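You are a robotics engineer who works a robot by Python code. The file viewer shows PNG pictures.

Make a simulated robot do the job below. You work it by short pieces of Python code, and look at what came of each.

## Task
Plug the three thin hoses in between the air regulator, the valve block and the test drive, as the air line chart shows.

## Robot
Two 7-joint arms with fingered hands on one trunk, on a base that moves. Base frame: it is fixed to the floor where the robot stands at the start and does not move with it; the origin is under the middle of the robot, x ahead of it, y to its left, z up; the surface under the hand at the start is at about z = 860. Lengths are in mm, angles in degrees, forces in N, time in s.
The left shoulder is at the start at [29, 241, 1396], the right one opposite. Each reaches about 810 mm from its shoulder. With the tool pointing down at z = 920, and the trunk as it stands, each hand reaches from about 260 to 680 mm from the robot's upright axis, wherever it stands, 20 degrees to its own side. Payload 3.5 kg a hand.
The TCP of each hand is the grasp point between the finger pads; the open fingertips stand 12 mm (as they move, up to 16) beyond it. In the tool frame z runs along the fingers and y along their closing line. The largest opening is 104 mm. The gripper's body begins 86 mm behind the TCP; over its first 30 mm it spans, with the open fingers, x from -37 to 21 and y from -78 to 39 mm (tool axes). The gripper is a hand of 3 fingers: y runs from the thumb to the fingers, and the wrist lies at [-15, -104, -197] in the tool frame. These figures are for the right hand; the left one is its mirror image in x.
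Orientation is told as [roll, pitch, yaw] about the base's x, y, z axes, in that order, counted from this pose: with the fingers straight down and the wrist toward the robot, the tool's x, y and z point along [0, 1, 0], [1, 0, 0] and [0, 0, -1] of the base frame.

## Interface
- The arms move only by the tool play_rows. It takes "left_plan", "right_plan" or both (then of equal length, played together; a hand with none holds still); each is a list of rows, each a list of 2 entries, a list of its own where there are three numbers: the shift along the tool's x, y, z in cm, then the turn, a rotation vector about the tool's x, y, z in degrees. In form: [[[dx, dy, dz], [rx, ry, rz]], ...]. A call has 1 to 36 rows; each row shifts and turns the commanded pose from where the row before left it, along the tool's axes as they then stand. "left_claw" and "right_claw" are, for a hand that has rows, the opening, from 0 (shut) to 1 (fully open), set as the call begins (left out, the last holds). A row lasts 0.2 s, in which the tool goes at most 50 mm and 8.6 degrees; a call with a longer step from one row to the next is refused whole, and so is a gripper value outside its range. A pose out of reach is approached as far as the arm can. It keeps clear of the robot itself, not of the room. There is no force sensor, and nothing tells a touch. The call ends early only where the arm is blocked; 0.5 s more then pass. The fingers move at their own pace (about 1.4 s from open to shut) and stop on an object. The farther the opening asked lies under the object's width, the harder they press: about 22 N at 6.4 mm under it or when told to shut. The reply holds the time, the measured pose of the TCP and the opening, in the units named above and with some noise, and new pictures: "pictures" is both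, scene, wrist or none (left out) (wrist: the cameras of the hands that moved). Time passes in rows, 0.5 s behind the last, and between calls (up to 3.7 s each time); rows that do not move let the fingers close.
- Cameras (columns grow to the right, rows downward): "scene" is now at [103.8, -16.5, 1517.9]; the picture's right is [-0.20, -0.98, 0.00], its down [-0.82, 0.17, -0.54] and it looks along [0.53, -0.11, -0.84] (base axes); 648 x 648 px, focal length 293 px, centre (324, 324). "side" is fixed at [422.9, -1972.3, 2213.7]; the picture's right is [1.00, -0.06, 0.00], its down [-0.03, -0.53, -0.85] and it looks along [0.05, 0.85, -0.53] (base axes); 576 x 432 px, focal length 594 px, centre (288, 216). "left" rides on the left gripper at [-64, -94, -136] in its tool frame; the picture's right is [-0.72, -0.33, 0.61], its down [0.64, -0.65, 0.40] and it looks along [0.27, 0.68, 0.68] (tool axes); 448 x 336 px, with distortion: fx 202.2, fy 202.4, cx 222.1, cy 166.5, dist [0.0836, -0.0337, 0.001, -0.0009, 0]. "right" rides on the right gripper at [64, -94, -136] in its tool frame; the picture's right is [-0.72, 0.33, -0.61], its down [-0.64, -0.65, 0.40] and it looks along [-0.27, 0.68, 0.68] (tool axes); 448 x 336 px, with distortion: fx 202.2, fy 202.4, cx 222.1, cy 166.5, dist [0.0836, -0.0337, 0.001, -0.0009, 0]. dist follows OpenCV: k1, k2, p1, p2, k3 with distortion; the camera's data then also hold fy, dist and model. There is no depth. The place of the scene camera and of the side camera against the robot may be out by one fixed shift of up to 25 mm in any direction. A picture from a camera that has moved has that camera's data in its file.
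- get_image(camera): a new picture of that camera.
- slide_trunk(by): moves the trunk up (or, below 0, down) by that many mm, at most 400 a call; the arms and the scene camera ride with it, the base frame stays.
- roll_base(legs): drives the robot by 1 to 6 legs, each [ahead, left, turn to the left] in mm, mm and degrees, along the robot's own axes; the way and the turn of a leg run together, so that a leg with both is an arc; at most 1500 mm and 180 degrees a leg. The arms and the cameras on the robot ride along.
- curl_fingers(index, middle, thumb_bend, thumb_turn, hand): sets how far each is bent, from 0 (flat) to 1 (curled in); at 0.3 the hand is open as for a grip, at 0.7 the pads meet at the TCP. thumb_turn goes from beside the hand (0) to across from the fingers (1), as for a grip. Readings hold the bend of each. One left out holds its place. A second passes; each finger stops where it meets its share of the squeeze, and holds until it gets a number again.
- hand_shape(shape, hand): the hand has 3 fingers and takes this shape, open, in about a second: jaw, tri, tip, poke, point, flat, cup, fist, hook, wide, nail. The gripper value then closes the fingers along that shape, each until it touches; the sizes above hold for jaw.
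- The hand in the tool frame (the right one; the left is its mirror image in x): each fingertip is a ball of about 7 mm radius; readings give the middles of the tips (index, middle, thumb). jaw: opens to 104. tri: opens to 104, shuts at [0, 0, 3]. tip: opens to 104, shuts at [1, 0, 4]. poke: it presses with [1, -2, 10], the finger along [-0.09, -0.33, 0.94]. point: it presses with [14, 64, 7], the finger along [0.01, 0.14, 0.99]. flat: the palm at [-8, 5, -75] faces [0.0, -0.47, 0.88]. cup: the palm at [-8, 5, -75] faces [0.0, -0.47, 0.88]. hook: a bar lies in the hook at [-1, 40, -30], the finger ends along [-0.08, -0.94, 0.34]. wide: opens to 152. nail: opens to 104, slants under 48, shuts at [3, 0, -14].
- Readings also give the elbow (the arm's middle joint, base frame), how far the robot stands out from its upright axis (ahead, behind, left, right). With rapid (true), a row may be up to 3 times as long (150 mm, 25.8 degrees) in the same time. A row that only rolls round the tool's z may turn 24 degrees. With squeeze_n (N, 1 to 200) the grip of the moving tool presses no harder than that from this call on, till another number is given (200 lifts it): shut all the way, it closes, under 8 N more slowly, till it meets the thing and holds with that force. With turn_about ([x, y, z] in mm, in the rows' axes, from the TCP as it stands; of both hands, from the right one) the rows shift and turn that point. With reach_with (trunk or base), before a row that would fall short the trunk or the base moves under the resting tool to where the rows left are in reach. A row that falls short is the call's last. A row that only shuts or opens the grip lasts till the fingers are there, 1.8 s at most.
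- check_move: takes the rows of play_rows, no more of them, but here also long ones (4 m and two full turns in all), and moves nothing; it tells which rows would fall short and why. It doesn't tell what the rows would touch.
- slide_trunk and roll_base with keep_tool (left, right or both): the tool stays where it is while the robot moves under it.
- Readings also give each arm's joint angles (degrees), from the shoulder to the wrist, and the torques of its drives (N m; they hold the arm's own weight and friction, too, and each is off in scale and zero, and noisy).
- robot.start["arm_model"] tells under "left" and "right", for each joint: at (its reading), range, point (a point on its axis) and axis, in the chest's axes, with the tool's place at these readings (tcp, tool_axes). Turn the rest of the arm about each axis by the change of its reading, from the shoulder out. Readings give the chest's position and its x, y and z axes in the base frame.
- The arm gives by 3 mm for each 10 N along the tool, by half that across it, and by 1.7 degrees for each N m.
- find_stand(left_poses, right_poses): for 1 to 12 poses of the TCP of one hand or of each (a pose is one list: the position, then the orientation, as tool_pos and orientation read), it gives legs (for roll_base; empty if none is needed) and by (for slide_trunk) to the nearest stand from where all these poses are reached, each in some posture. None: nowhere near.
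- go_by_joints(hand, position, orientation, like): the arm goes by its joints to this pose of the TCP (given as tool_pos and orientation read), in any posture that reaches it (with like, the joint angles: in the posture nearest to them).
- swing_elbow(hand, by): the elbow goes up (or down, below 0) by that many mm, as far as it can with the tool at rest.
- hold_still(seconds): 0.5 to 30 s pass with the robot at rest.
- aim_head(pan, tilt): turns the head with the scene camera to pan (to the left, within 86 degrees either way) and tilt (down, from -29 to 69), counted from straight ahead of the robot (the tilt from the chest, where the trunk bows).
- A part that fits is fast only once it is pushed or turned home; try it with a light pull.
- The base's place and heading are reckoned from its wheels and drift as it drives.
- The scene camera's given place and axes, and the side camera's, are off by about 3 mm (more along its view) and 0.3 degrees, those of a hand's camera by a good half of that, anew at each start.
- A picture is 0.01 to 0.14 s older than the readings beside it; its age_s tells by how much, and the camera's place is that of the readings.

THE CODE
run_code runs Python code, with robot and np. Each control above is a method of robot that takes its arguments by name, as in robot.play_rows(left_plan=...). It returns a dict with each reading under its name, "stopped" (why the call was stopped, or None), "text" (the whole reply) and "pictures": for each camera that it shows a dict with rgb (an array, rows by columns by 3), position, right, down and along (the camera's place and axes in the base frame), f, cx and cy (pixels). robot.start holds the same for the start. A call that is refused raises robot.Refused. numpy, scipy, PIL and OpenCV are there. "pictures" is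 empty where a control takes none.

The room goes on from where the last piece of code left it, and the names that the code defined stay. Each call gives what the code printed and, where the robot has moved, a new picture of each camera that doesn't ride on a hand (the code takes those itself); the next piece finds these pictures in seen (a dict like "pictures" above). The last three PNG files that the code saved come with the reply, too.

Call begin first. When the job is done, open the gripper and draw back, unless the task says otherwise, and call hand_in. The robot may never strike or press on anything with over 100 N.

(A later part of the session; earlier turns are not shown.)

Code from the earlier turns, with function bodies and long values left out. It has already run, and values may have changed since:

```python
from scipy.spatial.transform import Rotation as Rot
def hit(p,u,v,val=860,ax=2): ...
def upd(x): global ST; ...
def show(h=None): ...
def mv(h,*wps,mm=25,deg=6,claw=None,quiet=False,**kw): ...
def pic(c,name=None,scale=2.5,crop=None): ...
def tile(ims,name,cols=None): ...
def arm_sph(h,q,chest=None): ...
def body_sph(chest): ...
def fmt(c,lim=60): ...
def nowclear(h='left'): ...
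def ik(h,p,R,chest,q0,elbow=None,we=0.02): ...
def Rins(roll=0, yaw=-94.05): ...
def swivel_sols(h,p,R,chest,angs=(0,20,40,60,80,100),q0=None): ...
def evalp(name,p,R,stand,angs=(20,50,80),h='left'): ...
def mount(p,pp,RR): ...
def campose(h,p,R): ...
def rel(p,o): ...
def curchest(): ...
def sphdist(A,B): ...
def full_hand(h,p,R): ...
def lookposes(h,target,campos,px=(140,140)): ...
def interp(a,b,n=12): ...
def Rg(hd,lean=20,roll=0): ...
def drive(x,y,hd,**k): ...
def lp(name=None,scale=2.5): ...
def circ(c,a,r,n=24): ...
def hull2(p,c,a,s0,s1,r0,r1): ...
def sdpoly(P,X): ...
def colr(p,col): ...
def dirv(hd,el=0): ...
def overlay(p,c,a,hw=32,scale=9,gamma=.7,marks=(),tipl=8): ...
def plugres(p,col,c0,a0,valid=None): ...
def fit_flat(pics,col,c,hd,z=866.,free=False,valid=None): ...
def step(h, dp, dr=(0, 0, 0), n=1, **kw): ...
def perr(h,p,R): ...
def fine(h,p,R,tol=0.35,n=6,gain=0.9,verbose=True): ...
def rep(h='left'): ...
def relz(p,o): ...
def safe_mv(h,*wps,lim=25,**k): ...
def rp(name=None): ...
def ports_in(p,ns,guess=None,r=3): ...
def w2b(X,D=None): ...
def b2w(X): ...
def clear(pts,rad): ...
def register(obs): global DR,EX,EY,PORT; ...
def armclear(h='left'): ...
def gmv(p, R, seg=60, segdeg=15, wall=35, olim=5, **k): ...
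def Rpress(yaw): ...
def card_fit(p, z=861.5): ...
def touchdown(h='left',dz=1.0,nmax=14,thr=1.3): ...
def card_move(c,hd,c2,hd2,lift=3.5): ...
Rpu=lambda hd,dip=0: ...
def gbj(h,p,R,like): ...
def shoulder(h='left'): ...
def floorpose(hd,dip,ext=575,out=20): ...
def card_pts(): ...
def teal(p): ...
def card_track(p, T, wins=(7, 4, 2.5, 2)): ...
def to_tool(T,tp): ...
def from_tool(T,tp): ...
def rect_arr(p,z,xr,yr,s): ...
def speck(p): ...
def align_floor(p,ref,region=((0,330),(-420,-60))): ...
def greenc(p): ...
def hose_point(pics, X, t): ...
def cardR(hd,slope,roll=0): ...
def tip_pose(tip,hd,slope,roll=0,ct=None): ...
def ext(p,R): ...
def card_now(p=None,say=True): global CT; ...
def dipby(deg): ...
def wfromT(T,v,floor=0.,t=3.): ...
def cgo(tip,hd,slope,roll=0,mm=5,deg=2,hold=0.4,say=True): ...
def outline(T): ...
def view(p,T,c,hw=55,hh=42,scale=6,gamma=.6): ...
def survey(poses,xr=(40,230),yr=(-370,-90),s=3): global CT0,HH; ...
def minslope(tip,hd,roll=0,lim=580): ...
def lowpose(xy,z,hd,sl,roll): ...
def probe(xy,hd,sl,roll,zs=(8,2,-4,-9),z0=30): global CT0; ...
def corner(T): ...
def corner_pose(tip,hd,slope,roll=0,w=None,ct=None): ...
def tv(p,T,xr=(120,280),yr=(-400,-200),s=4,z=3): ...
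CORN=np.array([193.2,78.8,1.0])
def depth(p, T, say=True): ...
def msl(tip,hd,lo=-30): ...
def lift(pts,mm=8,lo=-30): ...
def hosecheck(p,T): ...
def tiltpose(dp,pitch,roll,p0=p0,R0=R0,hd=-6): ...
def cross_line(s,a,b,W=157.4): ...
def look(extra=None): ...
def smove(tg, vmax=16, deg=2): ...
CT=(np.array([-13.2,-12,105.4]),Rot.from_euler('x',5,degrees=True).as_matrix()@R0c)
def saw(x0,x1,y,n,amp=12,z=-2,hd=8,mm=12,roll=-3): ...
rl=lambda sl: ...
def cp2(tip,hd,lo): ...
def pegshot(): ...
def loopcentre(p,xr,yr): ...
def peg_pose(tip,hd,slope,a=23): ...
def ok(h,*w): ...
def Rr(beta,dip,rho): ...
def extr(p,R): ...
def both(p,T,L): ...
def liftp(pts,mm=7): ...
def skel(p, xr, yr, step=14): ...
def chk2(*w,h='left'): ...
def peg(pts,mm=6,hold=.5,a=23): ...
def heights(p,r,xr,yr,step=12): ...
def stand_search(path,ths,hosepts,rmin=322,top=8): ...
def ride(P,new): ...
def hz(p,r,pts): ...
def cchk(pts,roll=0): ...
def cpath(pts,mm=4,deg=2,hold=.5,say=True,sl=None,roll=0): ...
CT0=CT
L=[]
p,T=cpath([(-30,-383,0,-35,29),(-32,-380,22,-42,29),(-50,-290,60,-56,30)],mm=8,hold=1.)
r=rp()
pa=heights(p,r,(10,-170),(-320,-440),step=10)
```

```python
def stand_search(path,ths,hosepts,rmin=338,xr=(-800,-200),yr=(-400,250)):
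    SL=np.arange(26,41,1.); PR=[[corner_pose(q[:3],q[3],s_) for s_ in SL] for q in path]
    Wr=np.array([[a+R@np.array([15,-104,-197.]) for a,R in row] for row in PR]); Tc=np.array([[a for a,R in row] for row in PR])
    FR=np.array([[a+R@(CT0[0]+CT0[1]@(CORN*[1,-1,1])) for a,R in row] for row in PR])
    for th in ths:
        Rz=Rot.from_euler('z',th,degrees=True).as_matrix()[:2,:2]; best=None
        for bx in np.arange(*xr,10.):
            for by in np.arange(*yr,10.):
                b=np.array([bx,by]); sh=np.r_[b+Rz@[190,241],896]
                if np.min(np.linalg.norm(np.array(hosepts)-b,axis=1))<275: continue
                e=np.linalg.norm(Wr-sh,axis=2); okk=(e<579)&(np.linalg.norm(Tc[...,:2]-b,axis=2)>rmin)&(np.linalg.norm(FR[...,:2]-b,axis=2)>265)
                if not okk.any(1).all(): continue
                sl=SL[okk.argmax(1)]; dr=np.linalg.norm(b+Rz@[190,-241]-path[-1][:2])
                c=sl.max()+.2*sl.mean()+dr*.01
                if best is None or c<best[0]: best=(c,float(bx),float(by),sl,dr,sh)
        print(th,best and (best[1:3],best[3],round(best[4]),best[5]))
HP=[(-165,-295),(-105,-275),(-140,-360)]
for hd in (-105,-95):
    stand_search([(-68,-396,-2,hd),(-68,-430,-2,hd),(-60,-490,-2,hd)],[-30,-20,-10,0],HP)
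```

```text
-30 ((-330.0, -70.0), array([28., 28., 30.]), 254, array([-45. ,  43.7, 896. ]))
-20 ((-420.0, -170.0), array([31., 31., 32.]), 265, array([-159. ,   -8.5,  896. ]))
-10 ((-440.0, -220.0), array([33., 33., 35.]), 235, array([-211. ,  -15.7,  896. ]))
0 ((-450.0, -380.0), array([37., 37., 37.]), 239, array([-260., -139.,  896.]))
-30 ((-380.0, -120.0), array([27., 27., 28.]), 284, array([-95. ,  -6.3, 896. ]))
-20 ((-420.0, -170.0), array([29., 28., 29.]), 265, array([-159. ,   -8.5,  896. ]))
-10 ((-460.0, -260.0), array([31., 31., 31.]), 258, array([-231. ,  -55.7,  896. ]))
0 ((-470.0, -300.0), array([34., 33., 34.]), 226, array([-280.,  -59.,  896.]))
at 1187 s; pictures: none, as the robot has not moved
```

```python
drive(-415,-170,-18); upd(robot.hold_still(seconds=.8))
g=(np.array([-90,-600,250.]),Rr(-88,50,45)); print(round(extr(*g)),chk2(g,h='right'))
mv('right',g,mm=25,deg=5,quiet=True)
p,T=card_now(); CT0=CT
cchk([(-10,-350,50,-92,29),(-66,-392,25,-99,29),(-66,-396,-2.5,-99,30),(-66,-440,-2.5,-99,30),(-60,-490,-2.5,-97,31)])
p,T=cpath([(-10,-350,50,-92,29),(-66,-385,28,-99,29)],mm=9,hold=1.2); CT0=CT; r=rp(); show()
pa=heights(p,r,(10,-170),(-385,-440),step=10)
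tile([tv(pa,T,(20,-200),(-240,-450),s=3.5),tv(r,T,(20,-200),(-240,-450),s=3.5)],'a.png')
```

```text
left [72.9, -36.9, 211.2] [-3.1, 59.3, 101.5] w 0.0 q [20.8, 28.0, -26.9, 58.6, -116.0, 30.7, -76.3] elb [-136.6, 132.6, 622.7]
right [-131.8, -563.1, 250.8] [30.4, 27.2, -58.9] w 84.1 q [42.8, 52.5, -90.0, 79.1, 146.0, 20.4, 0.0] elb [-331.6, -678.6, 695.8]
 base [-417.0, -165.5, -17.9] chest [-254.7, -218.6, 905.0] [0.838, -0.27, -0.4741] out [459.0, 240.0, 442.0, 524.0] t 1189.5
528 OK
t 1191.7 near [  0.2  -6.8 -16.9] far [ -5.9  -1.2 241.1] TIP [ 133.2 -236.1   89.4] slope 31.9 ny -0.50 108 0.25 ext 534
OK [533, 554, 574, 576, 575]
t 1196.3 corner [ -60.1 -387.    25.4] sl 29 edges u 0.45 v 0.18 near [  0.9  -4.8 -15.4] tip [ 42.3  -3.1 316.9]
left [-19.7, -107.6, 175.4] [-15.0, 61.2, 73.4] w 0.0 q [20.2, 19.4, -35.3, 49.0, -105.0, 20.0, -106.1] elb [-153.4, 93.7, 604.1]
right [-91.4, -599.7, 247.9] [30.5, 27.4, -35.4] w 84.1 q [48.7, 48.2, -83.0, 60.6, 134.1, -8.9, -9.7] elb [-298.0, -672.5, 689.4]
 base [-416.6, -165.1, -17.9] chest [-254.2, -218.1, 904.9] [0.8379, -0.2704, -0.4742] out [513.0, 240.0, 395.0, 510.0] t 1196.3
align 42 [ 0.11 -2.34  1.35 -0.23  0.25  0.08]
[ -94.2 -403.5    3.8] [ -83.2 -408.3    3.9] [ -66.  -411.4    4.1] [ -55.5 -411.     3.7] [ -45.4 -409.9    3.3] [ -30.5 -405.9    2.9] [-114.3 -388.3    2.6] [-106.8 -395.4    3.5]
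at 1196 s; pictures: scene, side, a.png
```

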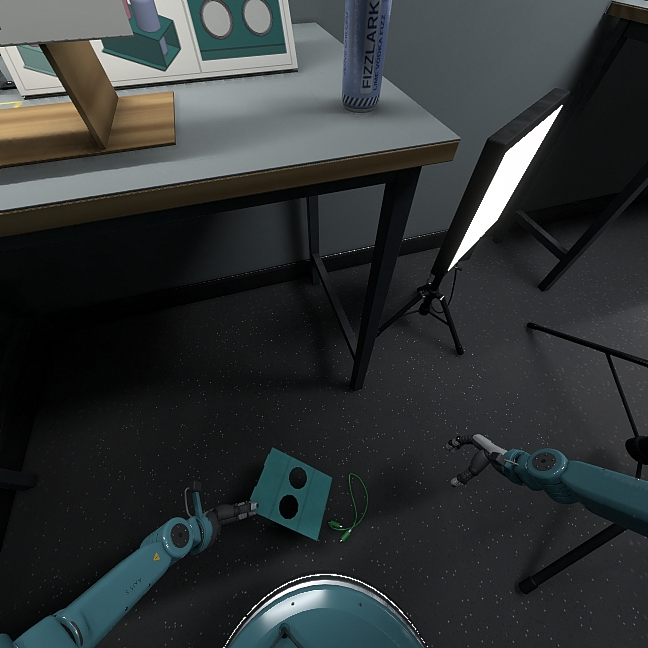

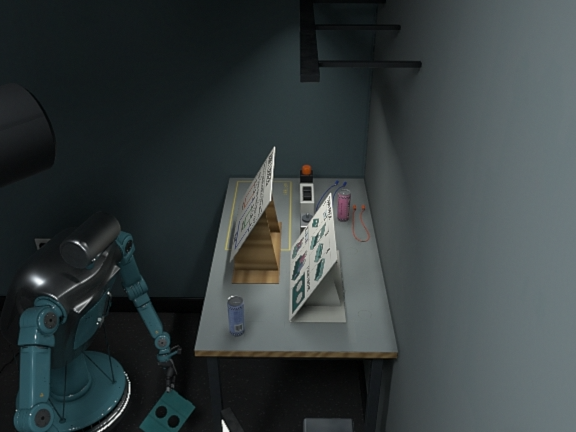

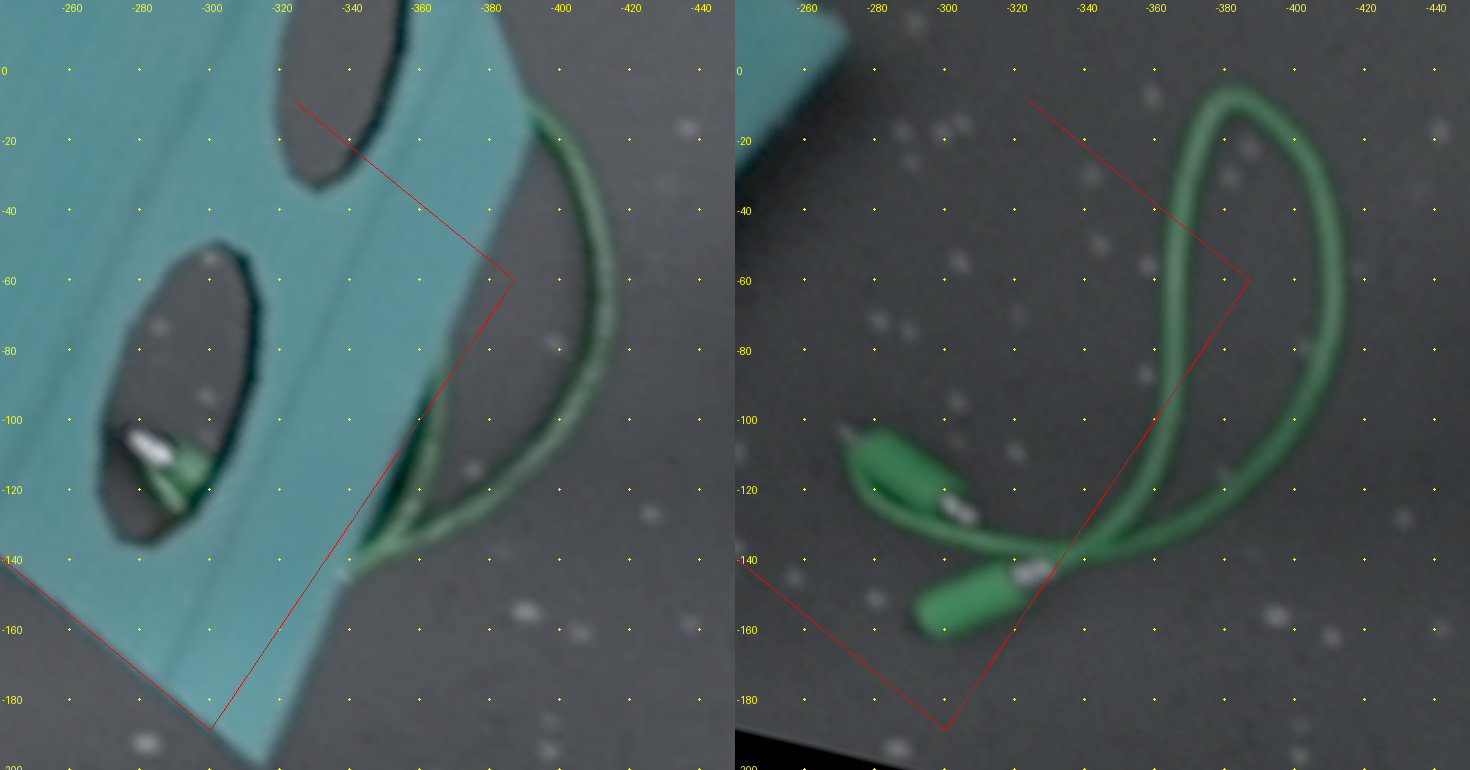

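```python
L=[]
p,T=cpath([(-70,-394,14,-100,29.5),(-70,-396,-4,-100,30.5)],mm=4)
p,T=cpath([(-70,-428,-4,-100,30.5)],mm=3); r=both(p,T,L)
pa=heights(p,r,(10,-150),(-395,-460),step=9)
L+= [tv(pa,T,(10,-140),(-300,-490),s=3.15),tv(r,T,(10,-140),(-300,-490),s=3.15)]
tile(L,'a.png',cols=2)
```

```text
t 1198.9 corner [ -69.1 -402.6    4.3] sl 30.5 edges u 0.43 v 0.21 near [  1.3  -4.5 -14.4] tip [ 41.6 -14.4 317.8]
t 1201.8 corner [ -72.9 -429.9    4.7] sl 30.5 edges u 0.43 v 0.21 near [  2.8  -5.  -17.7] tip [ 46.  -14.1 314.2]
align 40 [ 1.13 -1.93  2.71 -0.27  0.39 -0.01]
[ -99.4 -414.8    7. ] [ -92.1 -420.1    7.6] [ -83.2 -424.9    7.8] [ -68.8 -428.7    6.8] [ -53.6 -429.4    5.1] [ -39.5 -427.1    3.2] [ -30.9 -422.6    2.8] [-121.2 -391.2    4.2] [-113.6 -400.     5.3] [-106.4 -408.4    6. ]
at 1202 s; pictures: scene, side, a.png
```

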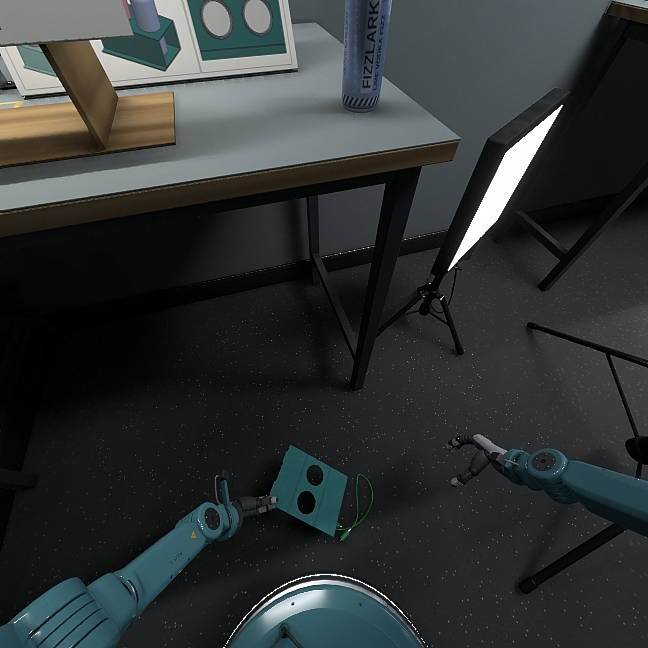

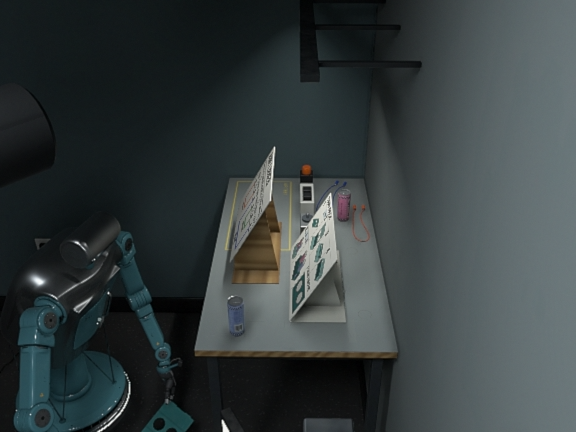

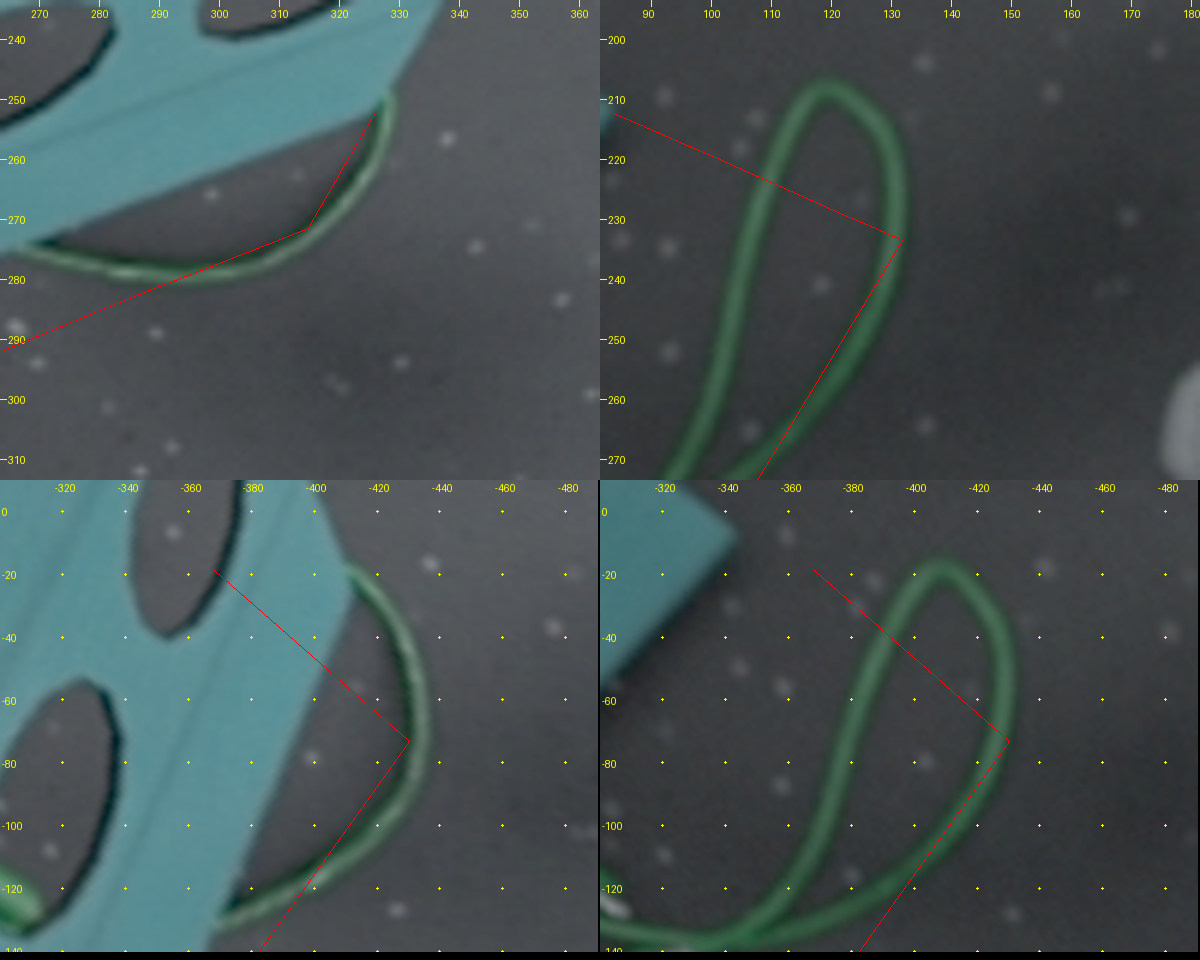

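```python
def saw2(a,b,n,amp,hd,sl,z=-3,mm=10,roll=0):
    a=np.array(a,float); b=np.array(b,float); d=(b-a)/np.linalg.norm(b-a); nn=np.array([-d[1],d[0]]); hd=np.broadcast_to(hd,2); sl=np.broadcast_to(sl,2)
    P_=[]
    for i in range(1,n+1):
        f=i/n; q=a+(b-a)*f+(nn*amp*(-1)**i if i<n else 0); P_.append((q[0],q[1],z,hd[0]+(hd[1]-hd[0])*f,sl[0]+(sl[1]-sl[0])*f))
    W=[corner_pose(q[:3],q[3],q[4],roll) for q in P_]; print('ext',[round(ext(*w)) for w in W])
    return cpath(P_,mm=mm,roll=roll,hold=.5)
L=[]
p,T=saw2((-70,-428),(-45,-475),7,9,(-100,-103),(31,33)); r=both(p,T,L)
pa=heights(p,r,(30,-130),(-440,-500),step=9)
L+= [tv(pa,T,(20,-160),(-300,-520),s=2.7),tv(r,T,(20,-160),(-300,-520),s=2.7)]
tile(L,'a.png',cols=2)
```

```text
ext [565, 568, 566, 570, 568, 572, 572]
t 1206.4 corner [ -48.3 -477.6    5.6] sl 33.0 edges u 0.47 v 0.22 near [  1.3  -5.1 -17.2] tip [ 45.8 -11.8 314.6]
align 43 [-0.24 -1.71  2.8  -0.2   0.29 -0.11]
[ -68.5 -464.1    8.9] [ -59.8 -468.8    9. ] [ -38.7 -474.     8. ] [ -27.5 -473.9    6.2] [ -18.3 -471.     4.9] [ -86.  -445.1    6.9] [ -76.9 -456.9    8.2]
at 1206 s; pictures: scene, side, a.png
```

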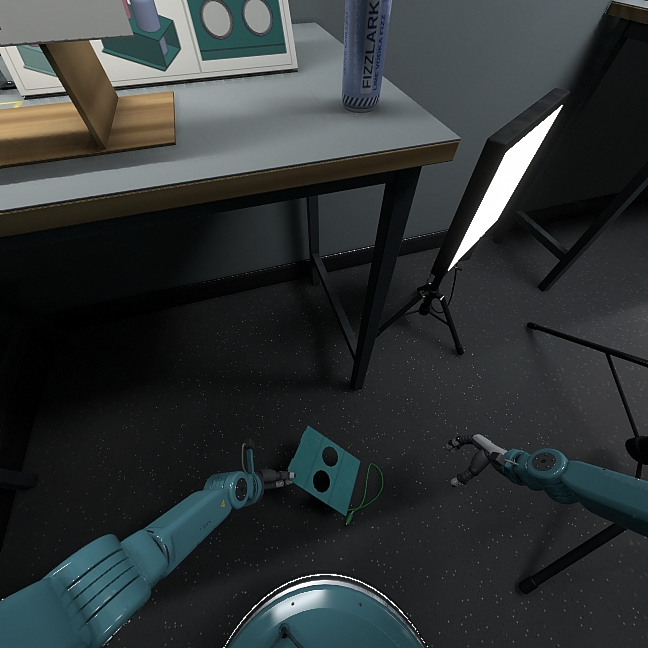

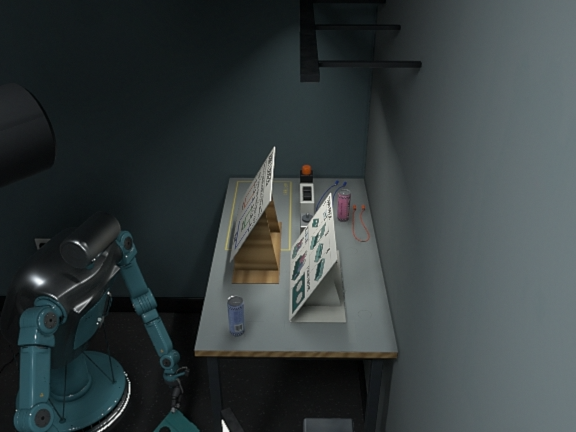

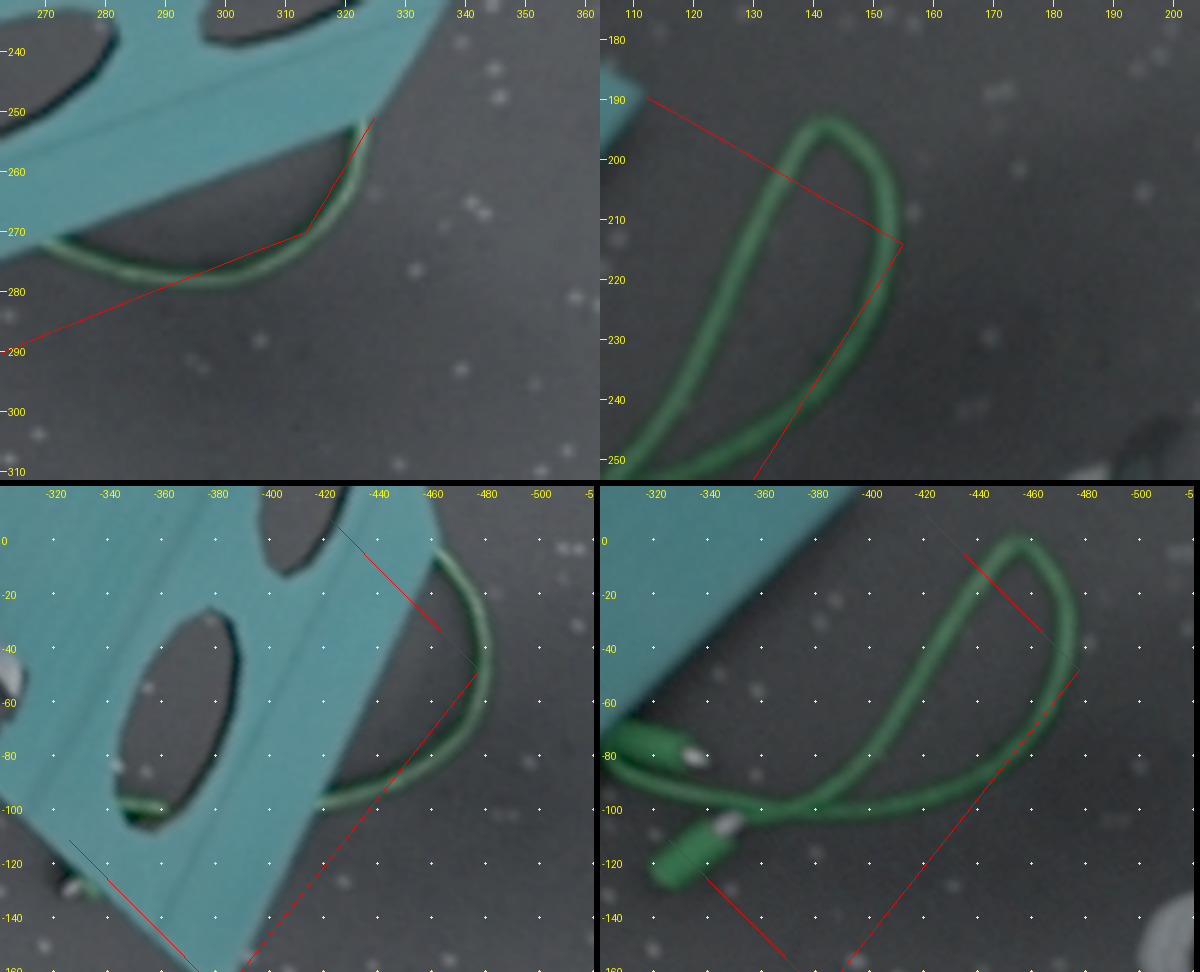

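```python
L=[]
p,T=saw2((-45,-475),(-5,-500),7,11,(-103,-104),(33,35.5)); r=both(p,T,L)
pa=heights(p,r,(60,-100),(-450,-530),step=9)
L+= [tv(pa,T,(60,-140),(-320,-540),s=2.4),tv(r,T,(60,-140),(-320,-540),s=2.4)]
tile(L,'a.png',cols=2); show()
```

```text
ext [573, 574, 575, 576, 577, 578, 580]
t 1211.0 corner [ -15.3 -500.9    4.4] sl 35.5 edges u 0.50 v 0.26 near [  1.4  -5.7 -15.9] tip [ 53.1 -13.5 314.8]
align 36 [ 0.13 -2.2   2.24 -0.24  0.29  0.02]
[ -40.2 -487.7    7.8] [ -30.6 -493.3    7.9] [ -21.4 -496.7    7.7] [ -11.2 -498.5    6.6] [  -2.  -498.6    5.6] [   7.1 -496.9    4.9] [ -63.4 -456.5    4.3] [ -56.2 -469.8    5.5] [ -50.5 -477.5    7. ] 
left [61.6, -243.1, 176.9] [-7.8, 54.9, 75.5] w 0.0 q [46.6, -0.3, -46.0, 20.0, -126.0, 24.1, -82.7] elb [-59.7, -48.4, 615.4]
right [-91.4, -599.7, 247.9] [30.5, 27.4, -35.4] w 84.1 q [48.7, 48.2, -83.0, 60.6, 134.1, -8.9, -9.7] elb [-298.0, -672.5, 689.4]
 base [-416.6, -165.1, -17.9] chest [-254.2, -218.1, 904.9] [0.8379, -0.2704, -0.4742] out [538.0, 240.0, 305.0, 510.0] t 1211.0
at 1211 s; pictures: scene, side, a.png
```

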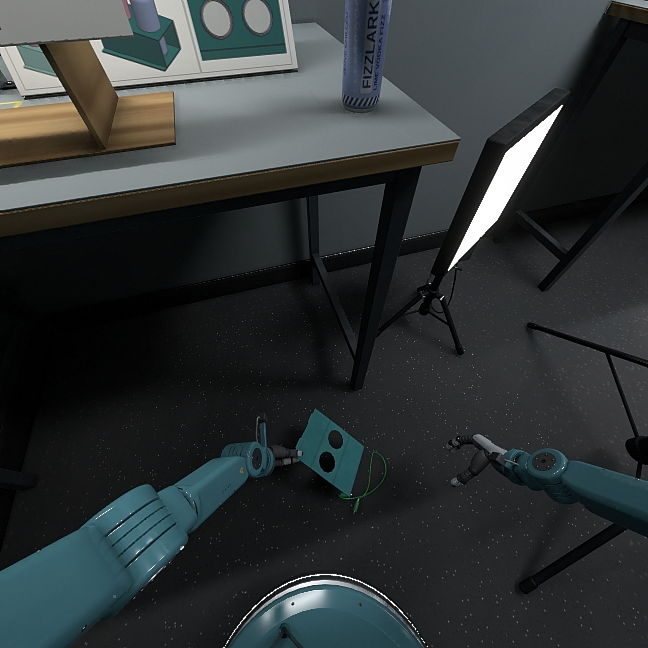

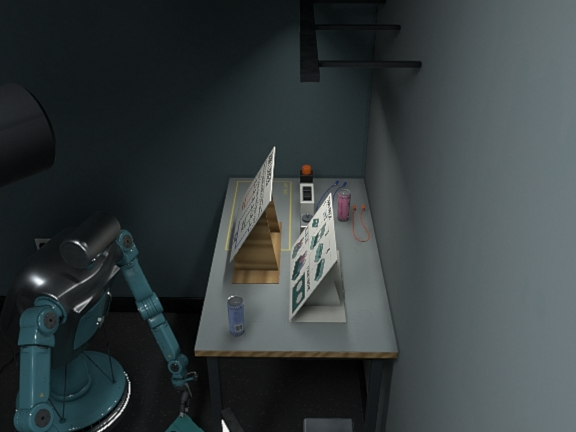

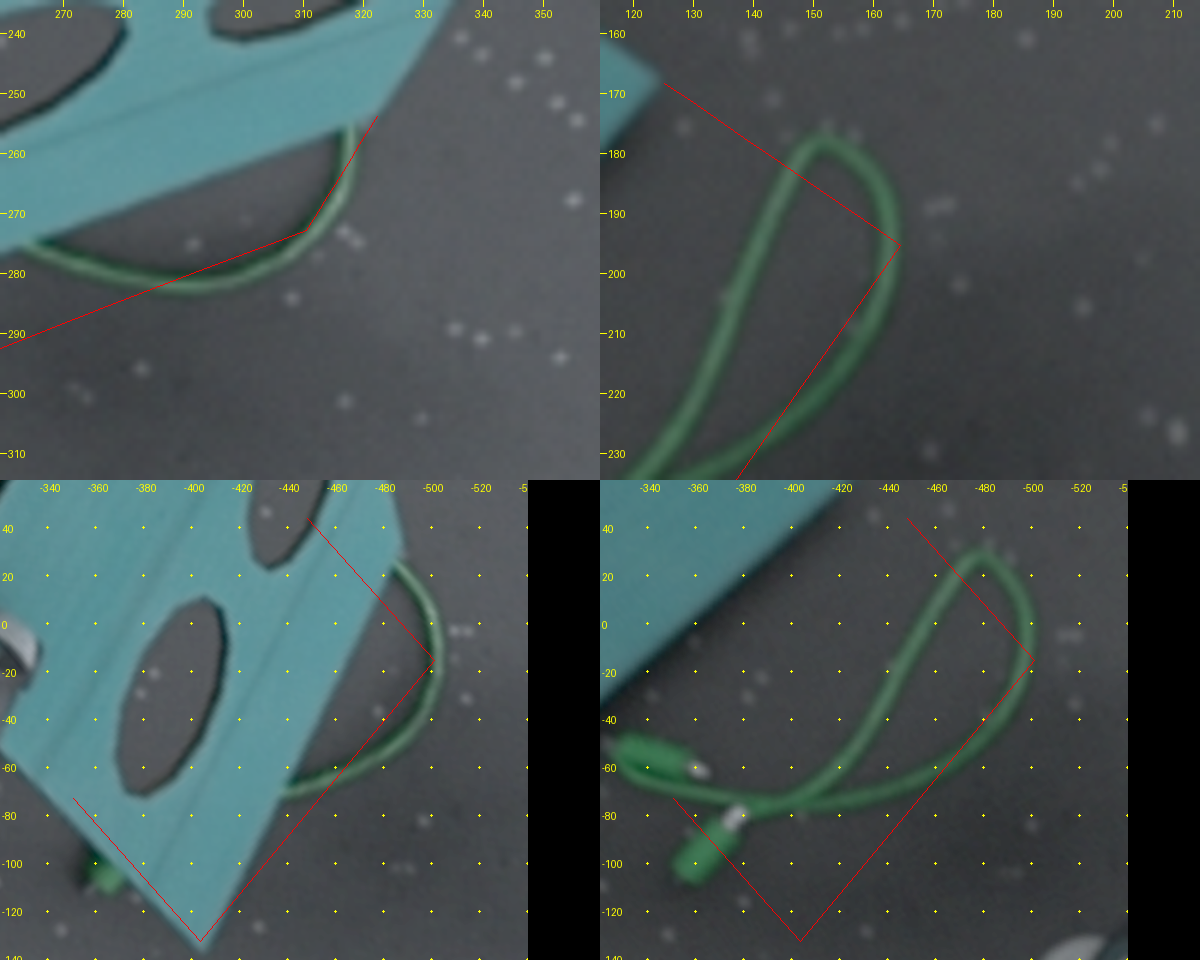

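```python
L=[]
drive(-360,-148,-26,keep_tool='left')
p,T=card_now(say=False); print('corner',corner(T))
p,T=cpath([(-6,-503,-3,-105,31.5)],mm=4,deg=1); L.append(tv(rp(),T,(60,-140),(-320,-540),s=3))
drive(-297,-132,-35,keep_tool='left')
p,T=card_now(say=False); print('corner',corner(T))
print([(sl,round(ext(*corner_pose((-6,-505,-3),-108,sl)))) for sl in (26,27,28,29,30)])
r=rp(); L.append(tv(r,T,(60,-140),(-320,-540),s=3)); tile(L,'a.png')
pa=heights(p,r,(60,-100),(-450,-530),step=9)
```

```text
left [61.3, -244.0, 177.1] [-8.2, 55.0, 74.7] w 0.0 q [29.3, 10.1, -41.5, 48.5, -150.0, 27.1, -55.2] elb [-44.5, 5.5, 595.2]
right [-100.6, -624.4, 246.9] [30.6, 27.3, -43.5] w 84.1 q [48.8, 48.3, -83.3, 60.9, 134.1, -8.7, -9.5] elb [-315.6, -668.1, 689.1]
 base [-358.2, -151.2, -26.0] chest [-208.3, -223.6, 905.3] [0.7908, -0.3869, -0.4744] out [513.0, 240.0, 350.0, 511.0] t 1212.9
corner [ -15.9 -501.5    4.7]
t 1214.8 corner [ -19.1 -503.9    4.3] sl 31.5 edges u 0.45 v 0.22 near [  3.   -5.5 -16.6] tip [ 54.  -13.9 314.3]
left [68.4, -237.8, 157.7] [-8.1, 58.9, 73.7] w 0.0 q [21.7, 11.0, -38.6, 44.9, -138.3, 14.2, -63.3] elb [7.2, 0.0, 594.5]
right [-116.0, -639.8, 247.5] [30.6, 27.3, -52.7] w 84.1 q [48.8, 48.3, -83.3, 60.9, 134.1, -8.7, -9.5] elb [-334.0, -649.6, 689.7]
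 base [-297.5, -126.7, -35.2] chest [-158.6, -226.0, 905.9] [0.7194, -0.5074, -0.4743] out [513.0, 240.0, 353.0, 511.0] t 1216.7
corner [ -17.3 -503.8    4. ]
[(26, 597), (27, 590), (28, 584), (29, 577), (30, 571)]
align 37 [ 1.67 -1.73  1.43 -0.28  0.15  0.03]
[ -39.5 -492.2    7.9] [ -16.4 -501.8    7.2] [  -5.7 -503.     5.9] [   3.7 -501.9    5. ] [  17.5 -495.1    3.8] [ -63.9 -458.4    4.4] [ -60.  -467.     5.3] [ -55.5 -475.2    6.3]
at 1217 s; pictures: scene, side, a.png
```

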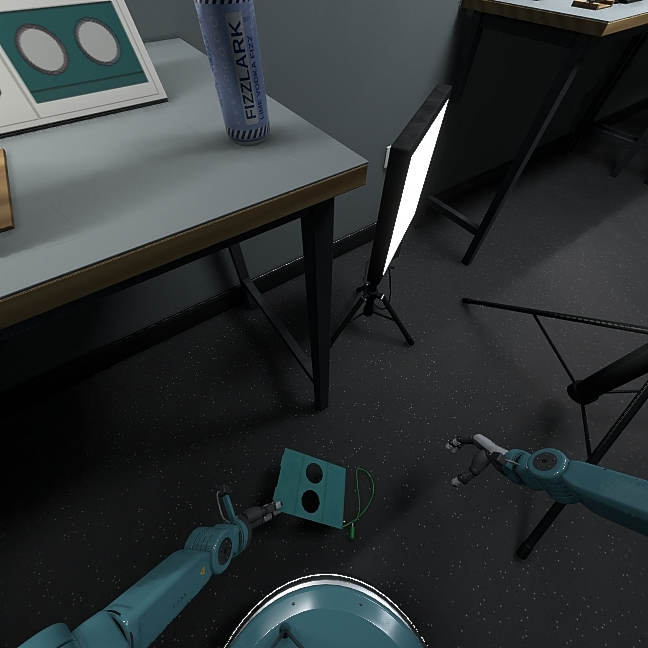

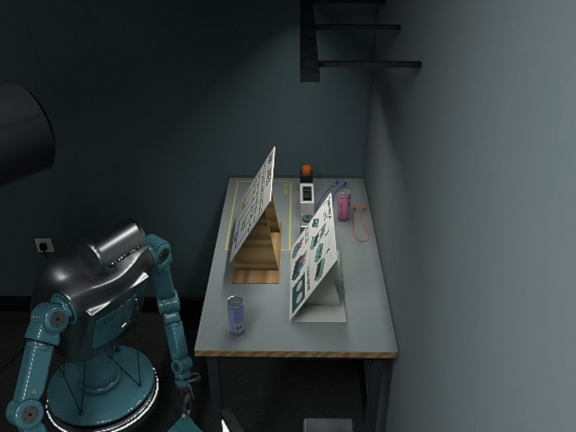

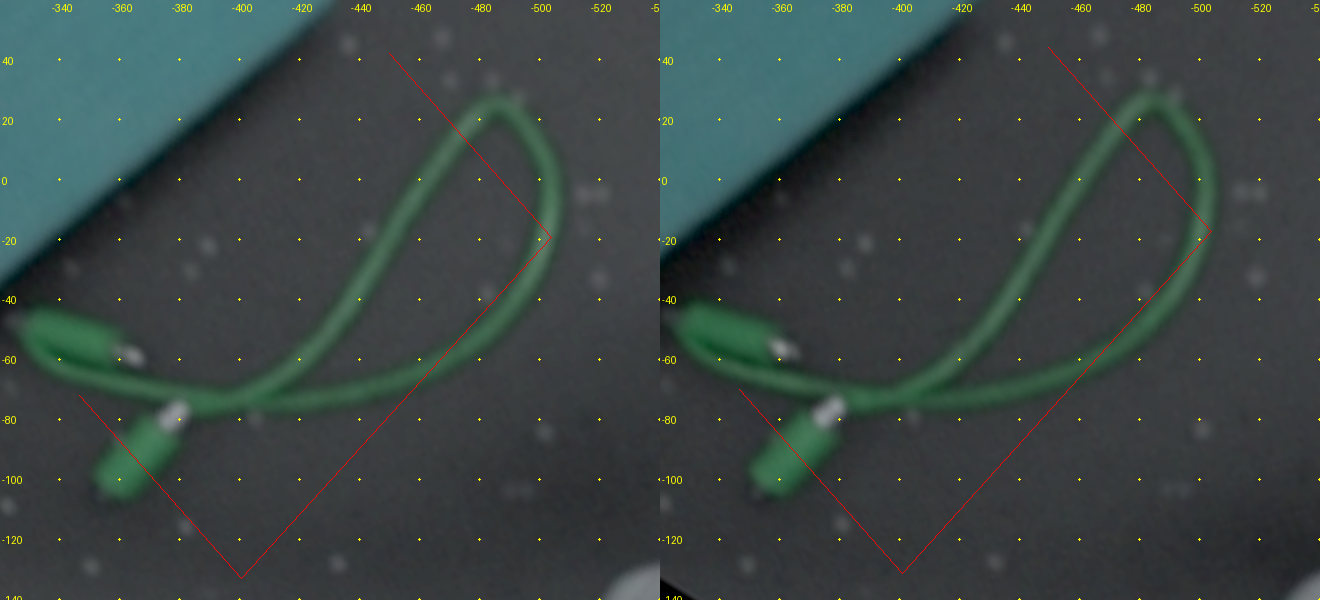

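```python
def look2(p,T,L,xr=(60,-100),yr=(-420,-560)):
    r=rp(); c=corner(T); pa=heights(p,r,(c[0]+60,c[0]-60),(c[1]+35,c[1]-25),step=9)
    L+=[view(pa,T,c,hw=50,hh=40,scale=6),tv(r,T,(c[0]+70,c[0]-90),(c[1]+160,c[1]-40),s=3)]; return pa,r
L=[]
print([round(ext(*corner_pose(q[:3],q[3],q[4]))) for q in [(-6,-504,-2,-107,29),(20,-508,-2,-107,29.5)]])
p,T=cpath([(-6,-504,-2,-107,29)],mm=4,deg=1,hold=0)
p,T=cpath([(20,-508,-2,-107,29.5)],mm=10); pa,r=look2(p,T,L)
tile(L,'a.png',cols=2)
```

```text
[575, 576]
t 1218.0 corner [ -16.4 -503.6    4.6] sl 29 edges u 0.42 v 0.20 near [  2.2  -3.9 -16.4] tip [ 52.9 -11.3 314.5]
t 1219.8 corner [   5.1 -506.1    5.2] sl 29.5 edges u 0.42 v 0.22 near [  1.4  -5.1 -16.7] tip [ 56.1 -11.4 313.6]
align 30 [ 2.01 -1.85  0.93 -0.12  0.09  0.  ]
[ -26.  -491.6    8. ] [   4.4 -503.1    8. ] [  13.5 -503.4    7.3] [  24.2 -501.4    6. ] [  33.2 -496.4    5.6] [ -44.9 -470.     7.1] [ -39.3 -478.2    6.5] [ -33.  -485.3    7.3]
at 1220 s; pictures: scene, side, a.png
```

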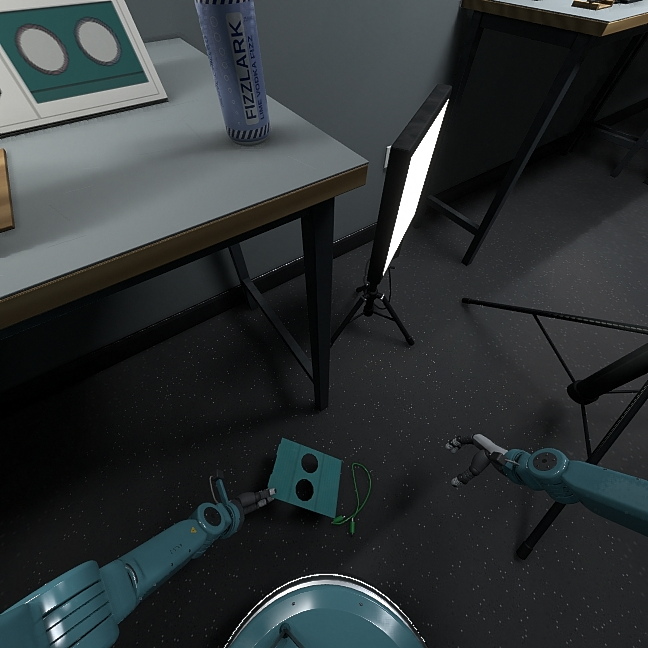

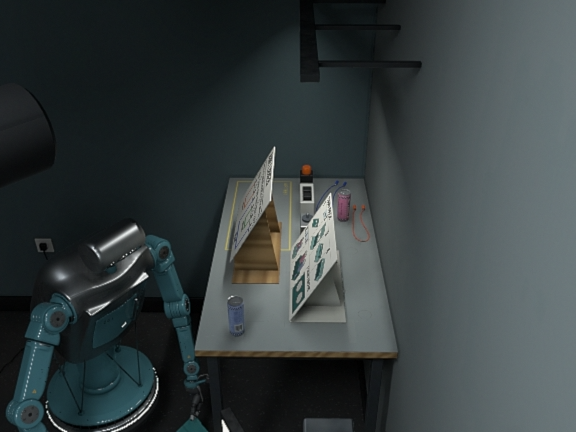

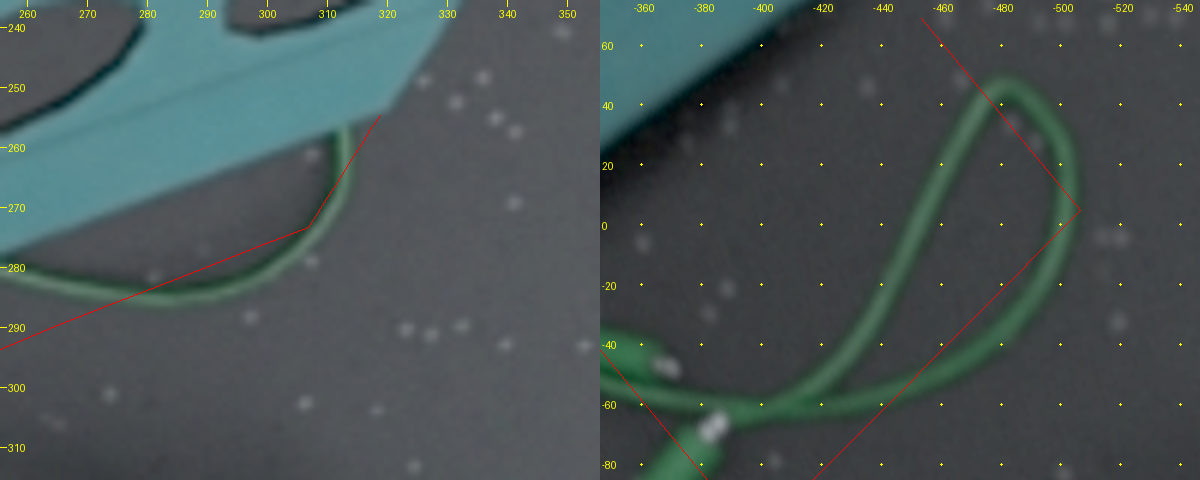

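```python
L=[]
p,T=saw2((20,-508),(18,-555),7,11,(-107,-107),(29.5,30),z=-2); pa,r=look2(p,T,L)
tile(L,'a.png',cols=2)
```

```text
ext [575, 579, 576, 581, 577, 582, 581]
t 1224.6 corner [   9.5 -554.1    5.5] sl 30.0 edges u 0.43 v 0.22 near [  1.7  -6.1 -16.7] tip [ 50.7 -10.7 314.5]
align 36 [ 0.78 -0.81  1.69 -0.08  0.16 -0.1 ]
[  21.7 -552.9    7.2] [  31.1 -552.8    6.3] [  40.1 -550.3    5.8] [ -21.1 -525.3    7.7] [ -15.7 -533.     8.5]
at 1225 s; pictures: scene, side, a.png
```

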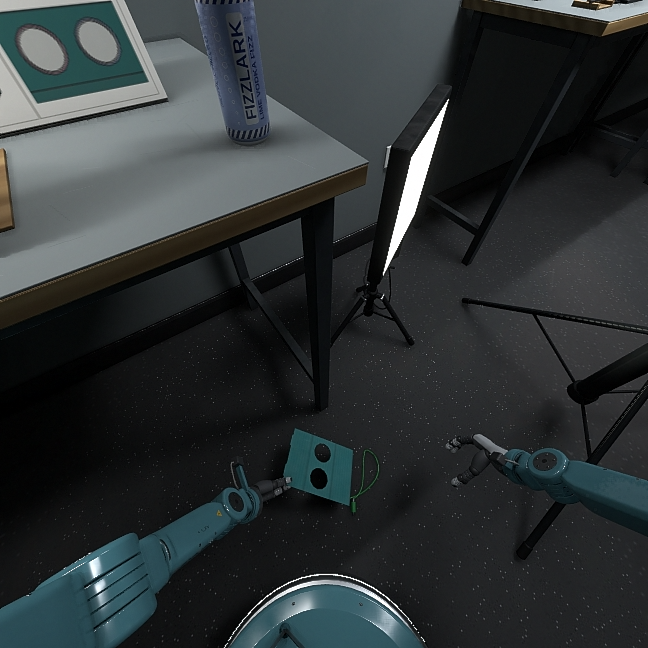

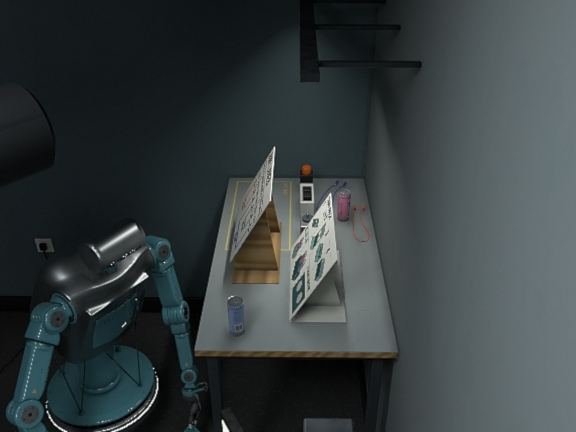

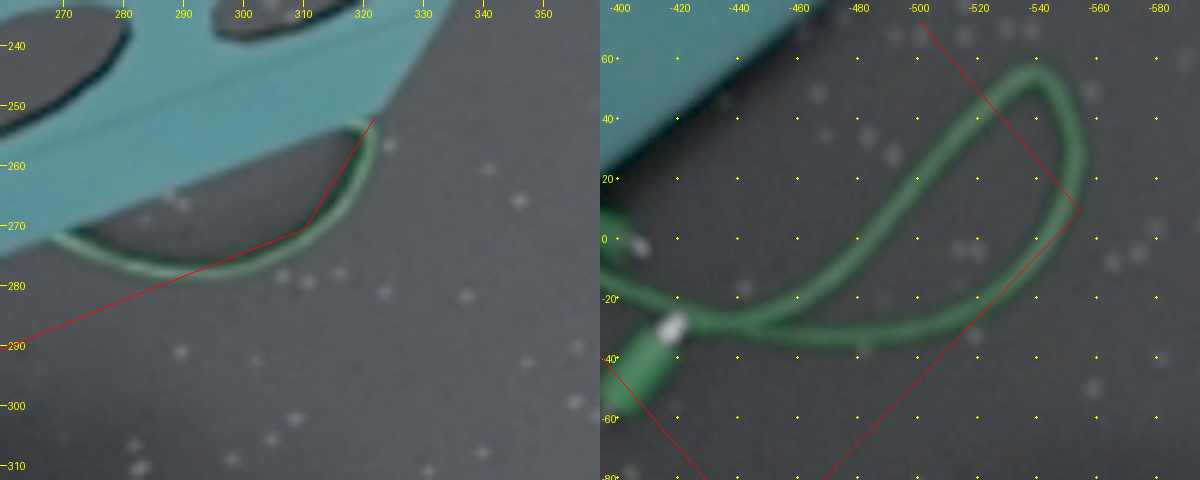

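```python
L=[]
drive(-278,-232,-26,keep_tool='left')
p,T=card_now(say=False); print('corner',corner(T), shoulder('left'),shoulder('right'))
g=(np.array([-10,-720,260.]),Rr(-95,48,50)); print(round(extr(*g)),chk2(g,h='right'))
for hd in (-100,-107,-114,-120): print(hd,[(sl,round(ext(*corner_pose((30,-560,-2),hd,sl)))) for sl in (28,30,32,34)])
pa,r=look2(p,T,L); tile(L,'a.png',cols=2)
```

```text
left [102.4, -286.6, 152.1] [-8.2, 60.3, 72.5] w 0.0 q [34.2, 14.7, -69.2, 35.5, -88.1, 8.3, -94.0] elb [55.4, -74.5, 602.4]
right [-14.1, -710.6, 247.3] [30.5, 27.3, -43.1] w 84.1 q [48.8, 48.3, -83.2, 60.8, 134.0, -8.8, -9.5] elb [-228.2, -756.1, 689.3]
 base [-274.8, -240.2, -25.3] chest [-123.6, -311.1, 906.1] [0.7933, -0.3818, -0.4742] out [513.0, 240.0, 361.0, 511.0] t 1227.2
corner [  11.3 -554.9    4. ] [  -3.6 -102.   896.8] [-212.2 -535.4  896.7]
526 OK
-100 [(28, 578), (30, 565), (32, 553), (34, 541)]
-107 [(28, 587), (30, 573), (32, 561), (34, 549)]
-114 [(28, 599), (30, 586), (32, 573), (34, 561)]
-120 [(28, 613), (30, 600), (32, 587), (34, 575)]
align 30 [ 3.43 -1.56  1.32 -0.22  0.1   0.05]
[  29.7 -554.6    6.7] [  39.  -553.     5.9] [ -22.3 -520.     8.5] [ -18.  -528.2    7.4] [ -11.1 -536.9    8.4]
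at 1227 s; pictures: scene, side, a.png
```

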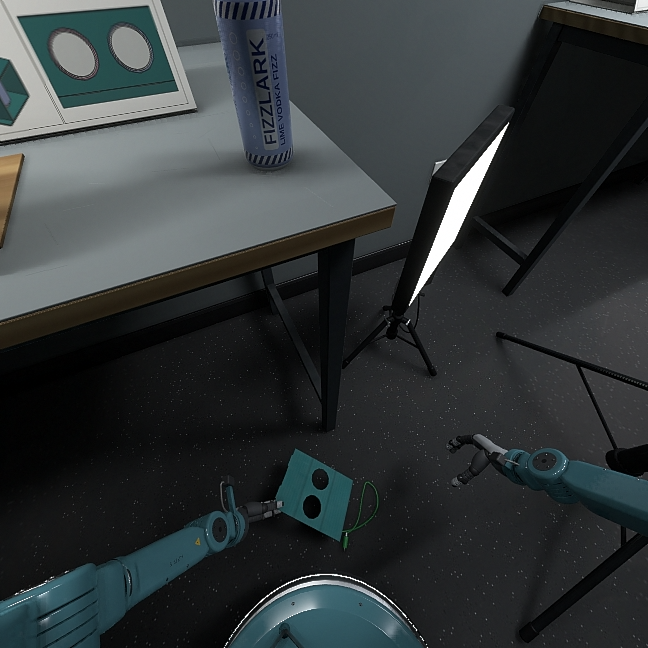

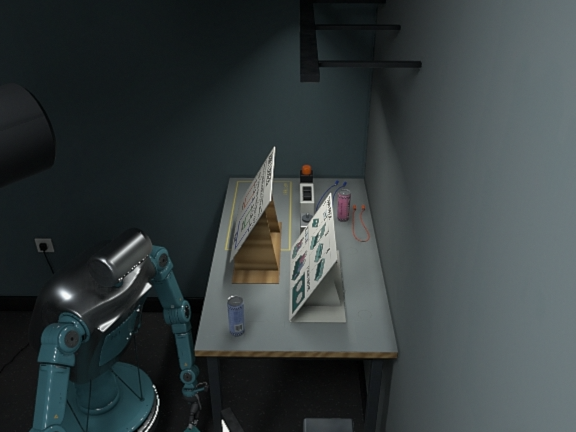

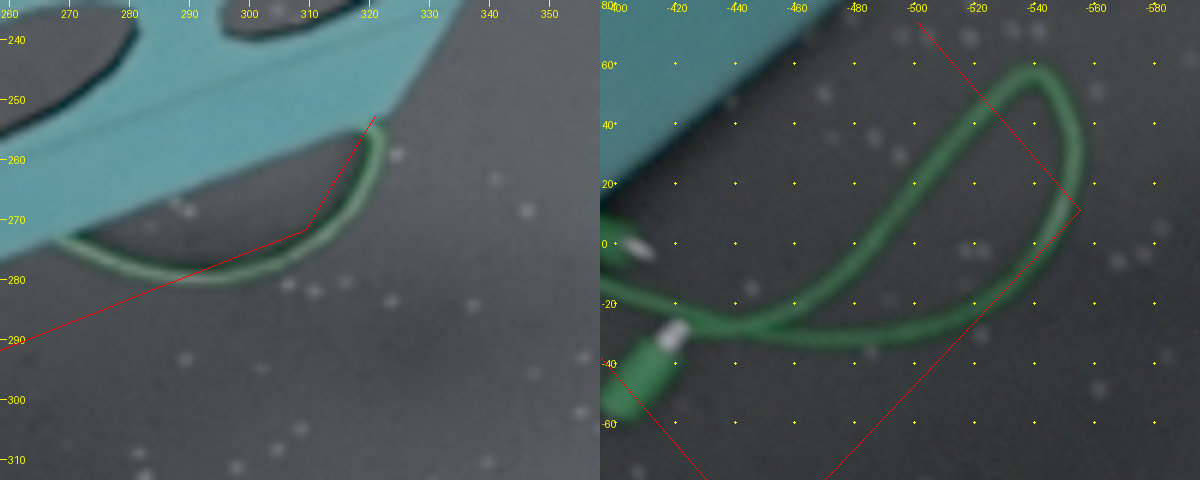

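```python
sc=pic('scene'); print('leg',hit(sc,327,430,0))
def msl(q,lim=580,roll=0):
    for sl in np.arange(25,42,.25):
        if ext(*corner_pose(q[:3],q[3],sl,roll))<lim: return float(sl)
def walk(a,b,n,h0,h1,z=-1,mm=14,deg=3):
    a=np.array(a,float); b=np.array(b,float); P_=[]
    for i in range(1,n+1):
        q=a+(b-a)*i/n; q=(q[0],q[1],z,(h0,h1)[i%2]); P_.append(q+(msl(q),))
    print([q[4] for q in P_]); return cpath(P_,mm=mm,deg=deg)
L=[]
p,T=cpath([(50,-557,-1,-107,29.25)],mm=8); pa,r=look2(p,T,L)
p,T=walk((50,-557),(66,-590),6,-112,-101); pa,r=look2(p,T,L)
tile(L,'a.png',cols=2)
```

```text
leg [ 247.1 -500.     0. ]
t 1229.1 corner [  37.8 -555.4    6.2] sl 29.25 edges u 0.42 v 0.21 near [  1.4  -6.8 -17.5] tip [ 53.8 -13.9 313.2]
align 37 [ 3.8  -1.44  2.67 -0.07  0.08  0.07]
[  52.3 -553.5    7.1] [  63.1 -550.9    6.2] [   8.3 -538.1    8.1] 
[28.5, 31.5, 28.75, 32.0, 29.0, 32.75]
t 1236.0 corner [  38.8 -586.1    4.4] sl 32.75 edges u 0.46 v 0.26 near [  3.2  -5.1 -14. ] tip [ 68.7  -9.7 314.4]
align 41 [ 3.04 -2.76  1.67 -0.13  0.18  0.02]
[  20.7 -567.9    8.4] [   6.2 -554.5    6.9] [  13.2 -562.2    7.8]
at 1236 s; pictures: scene, side, a.png
```

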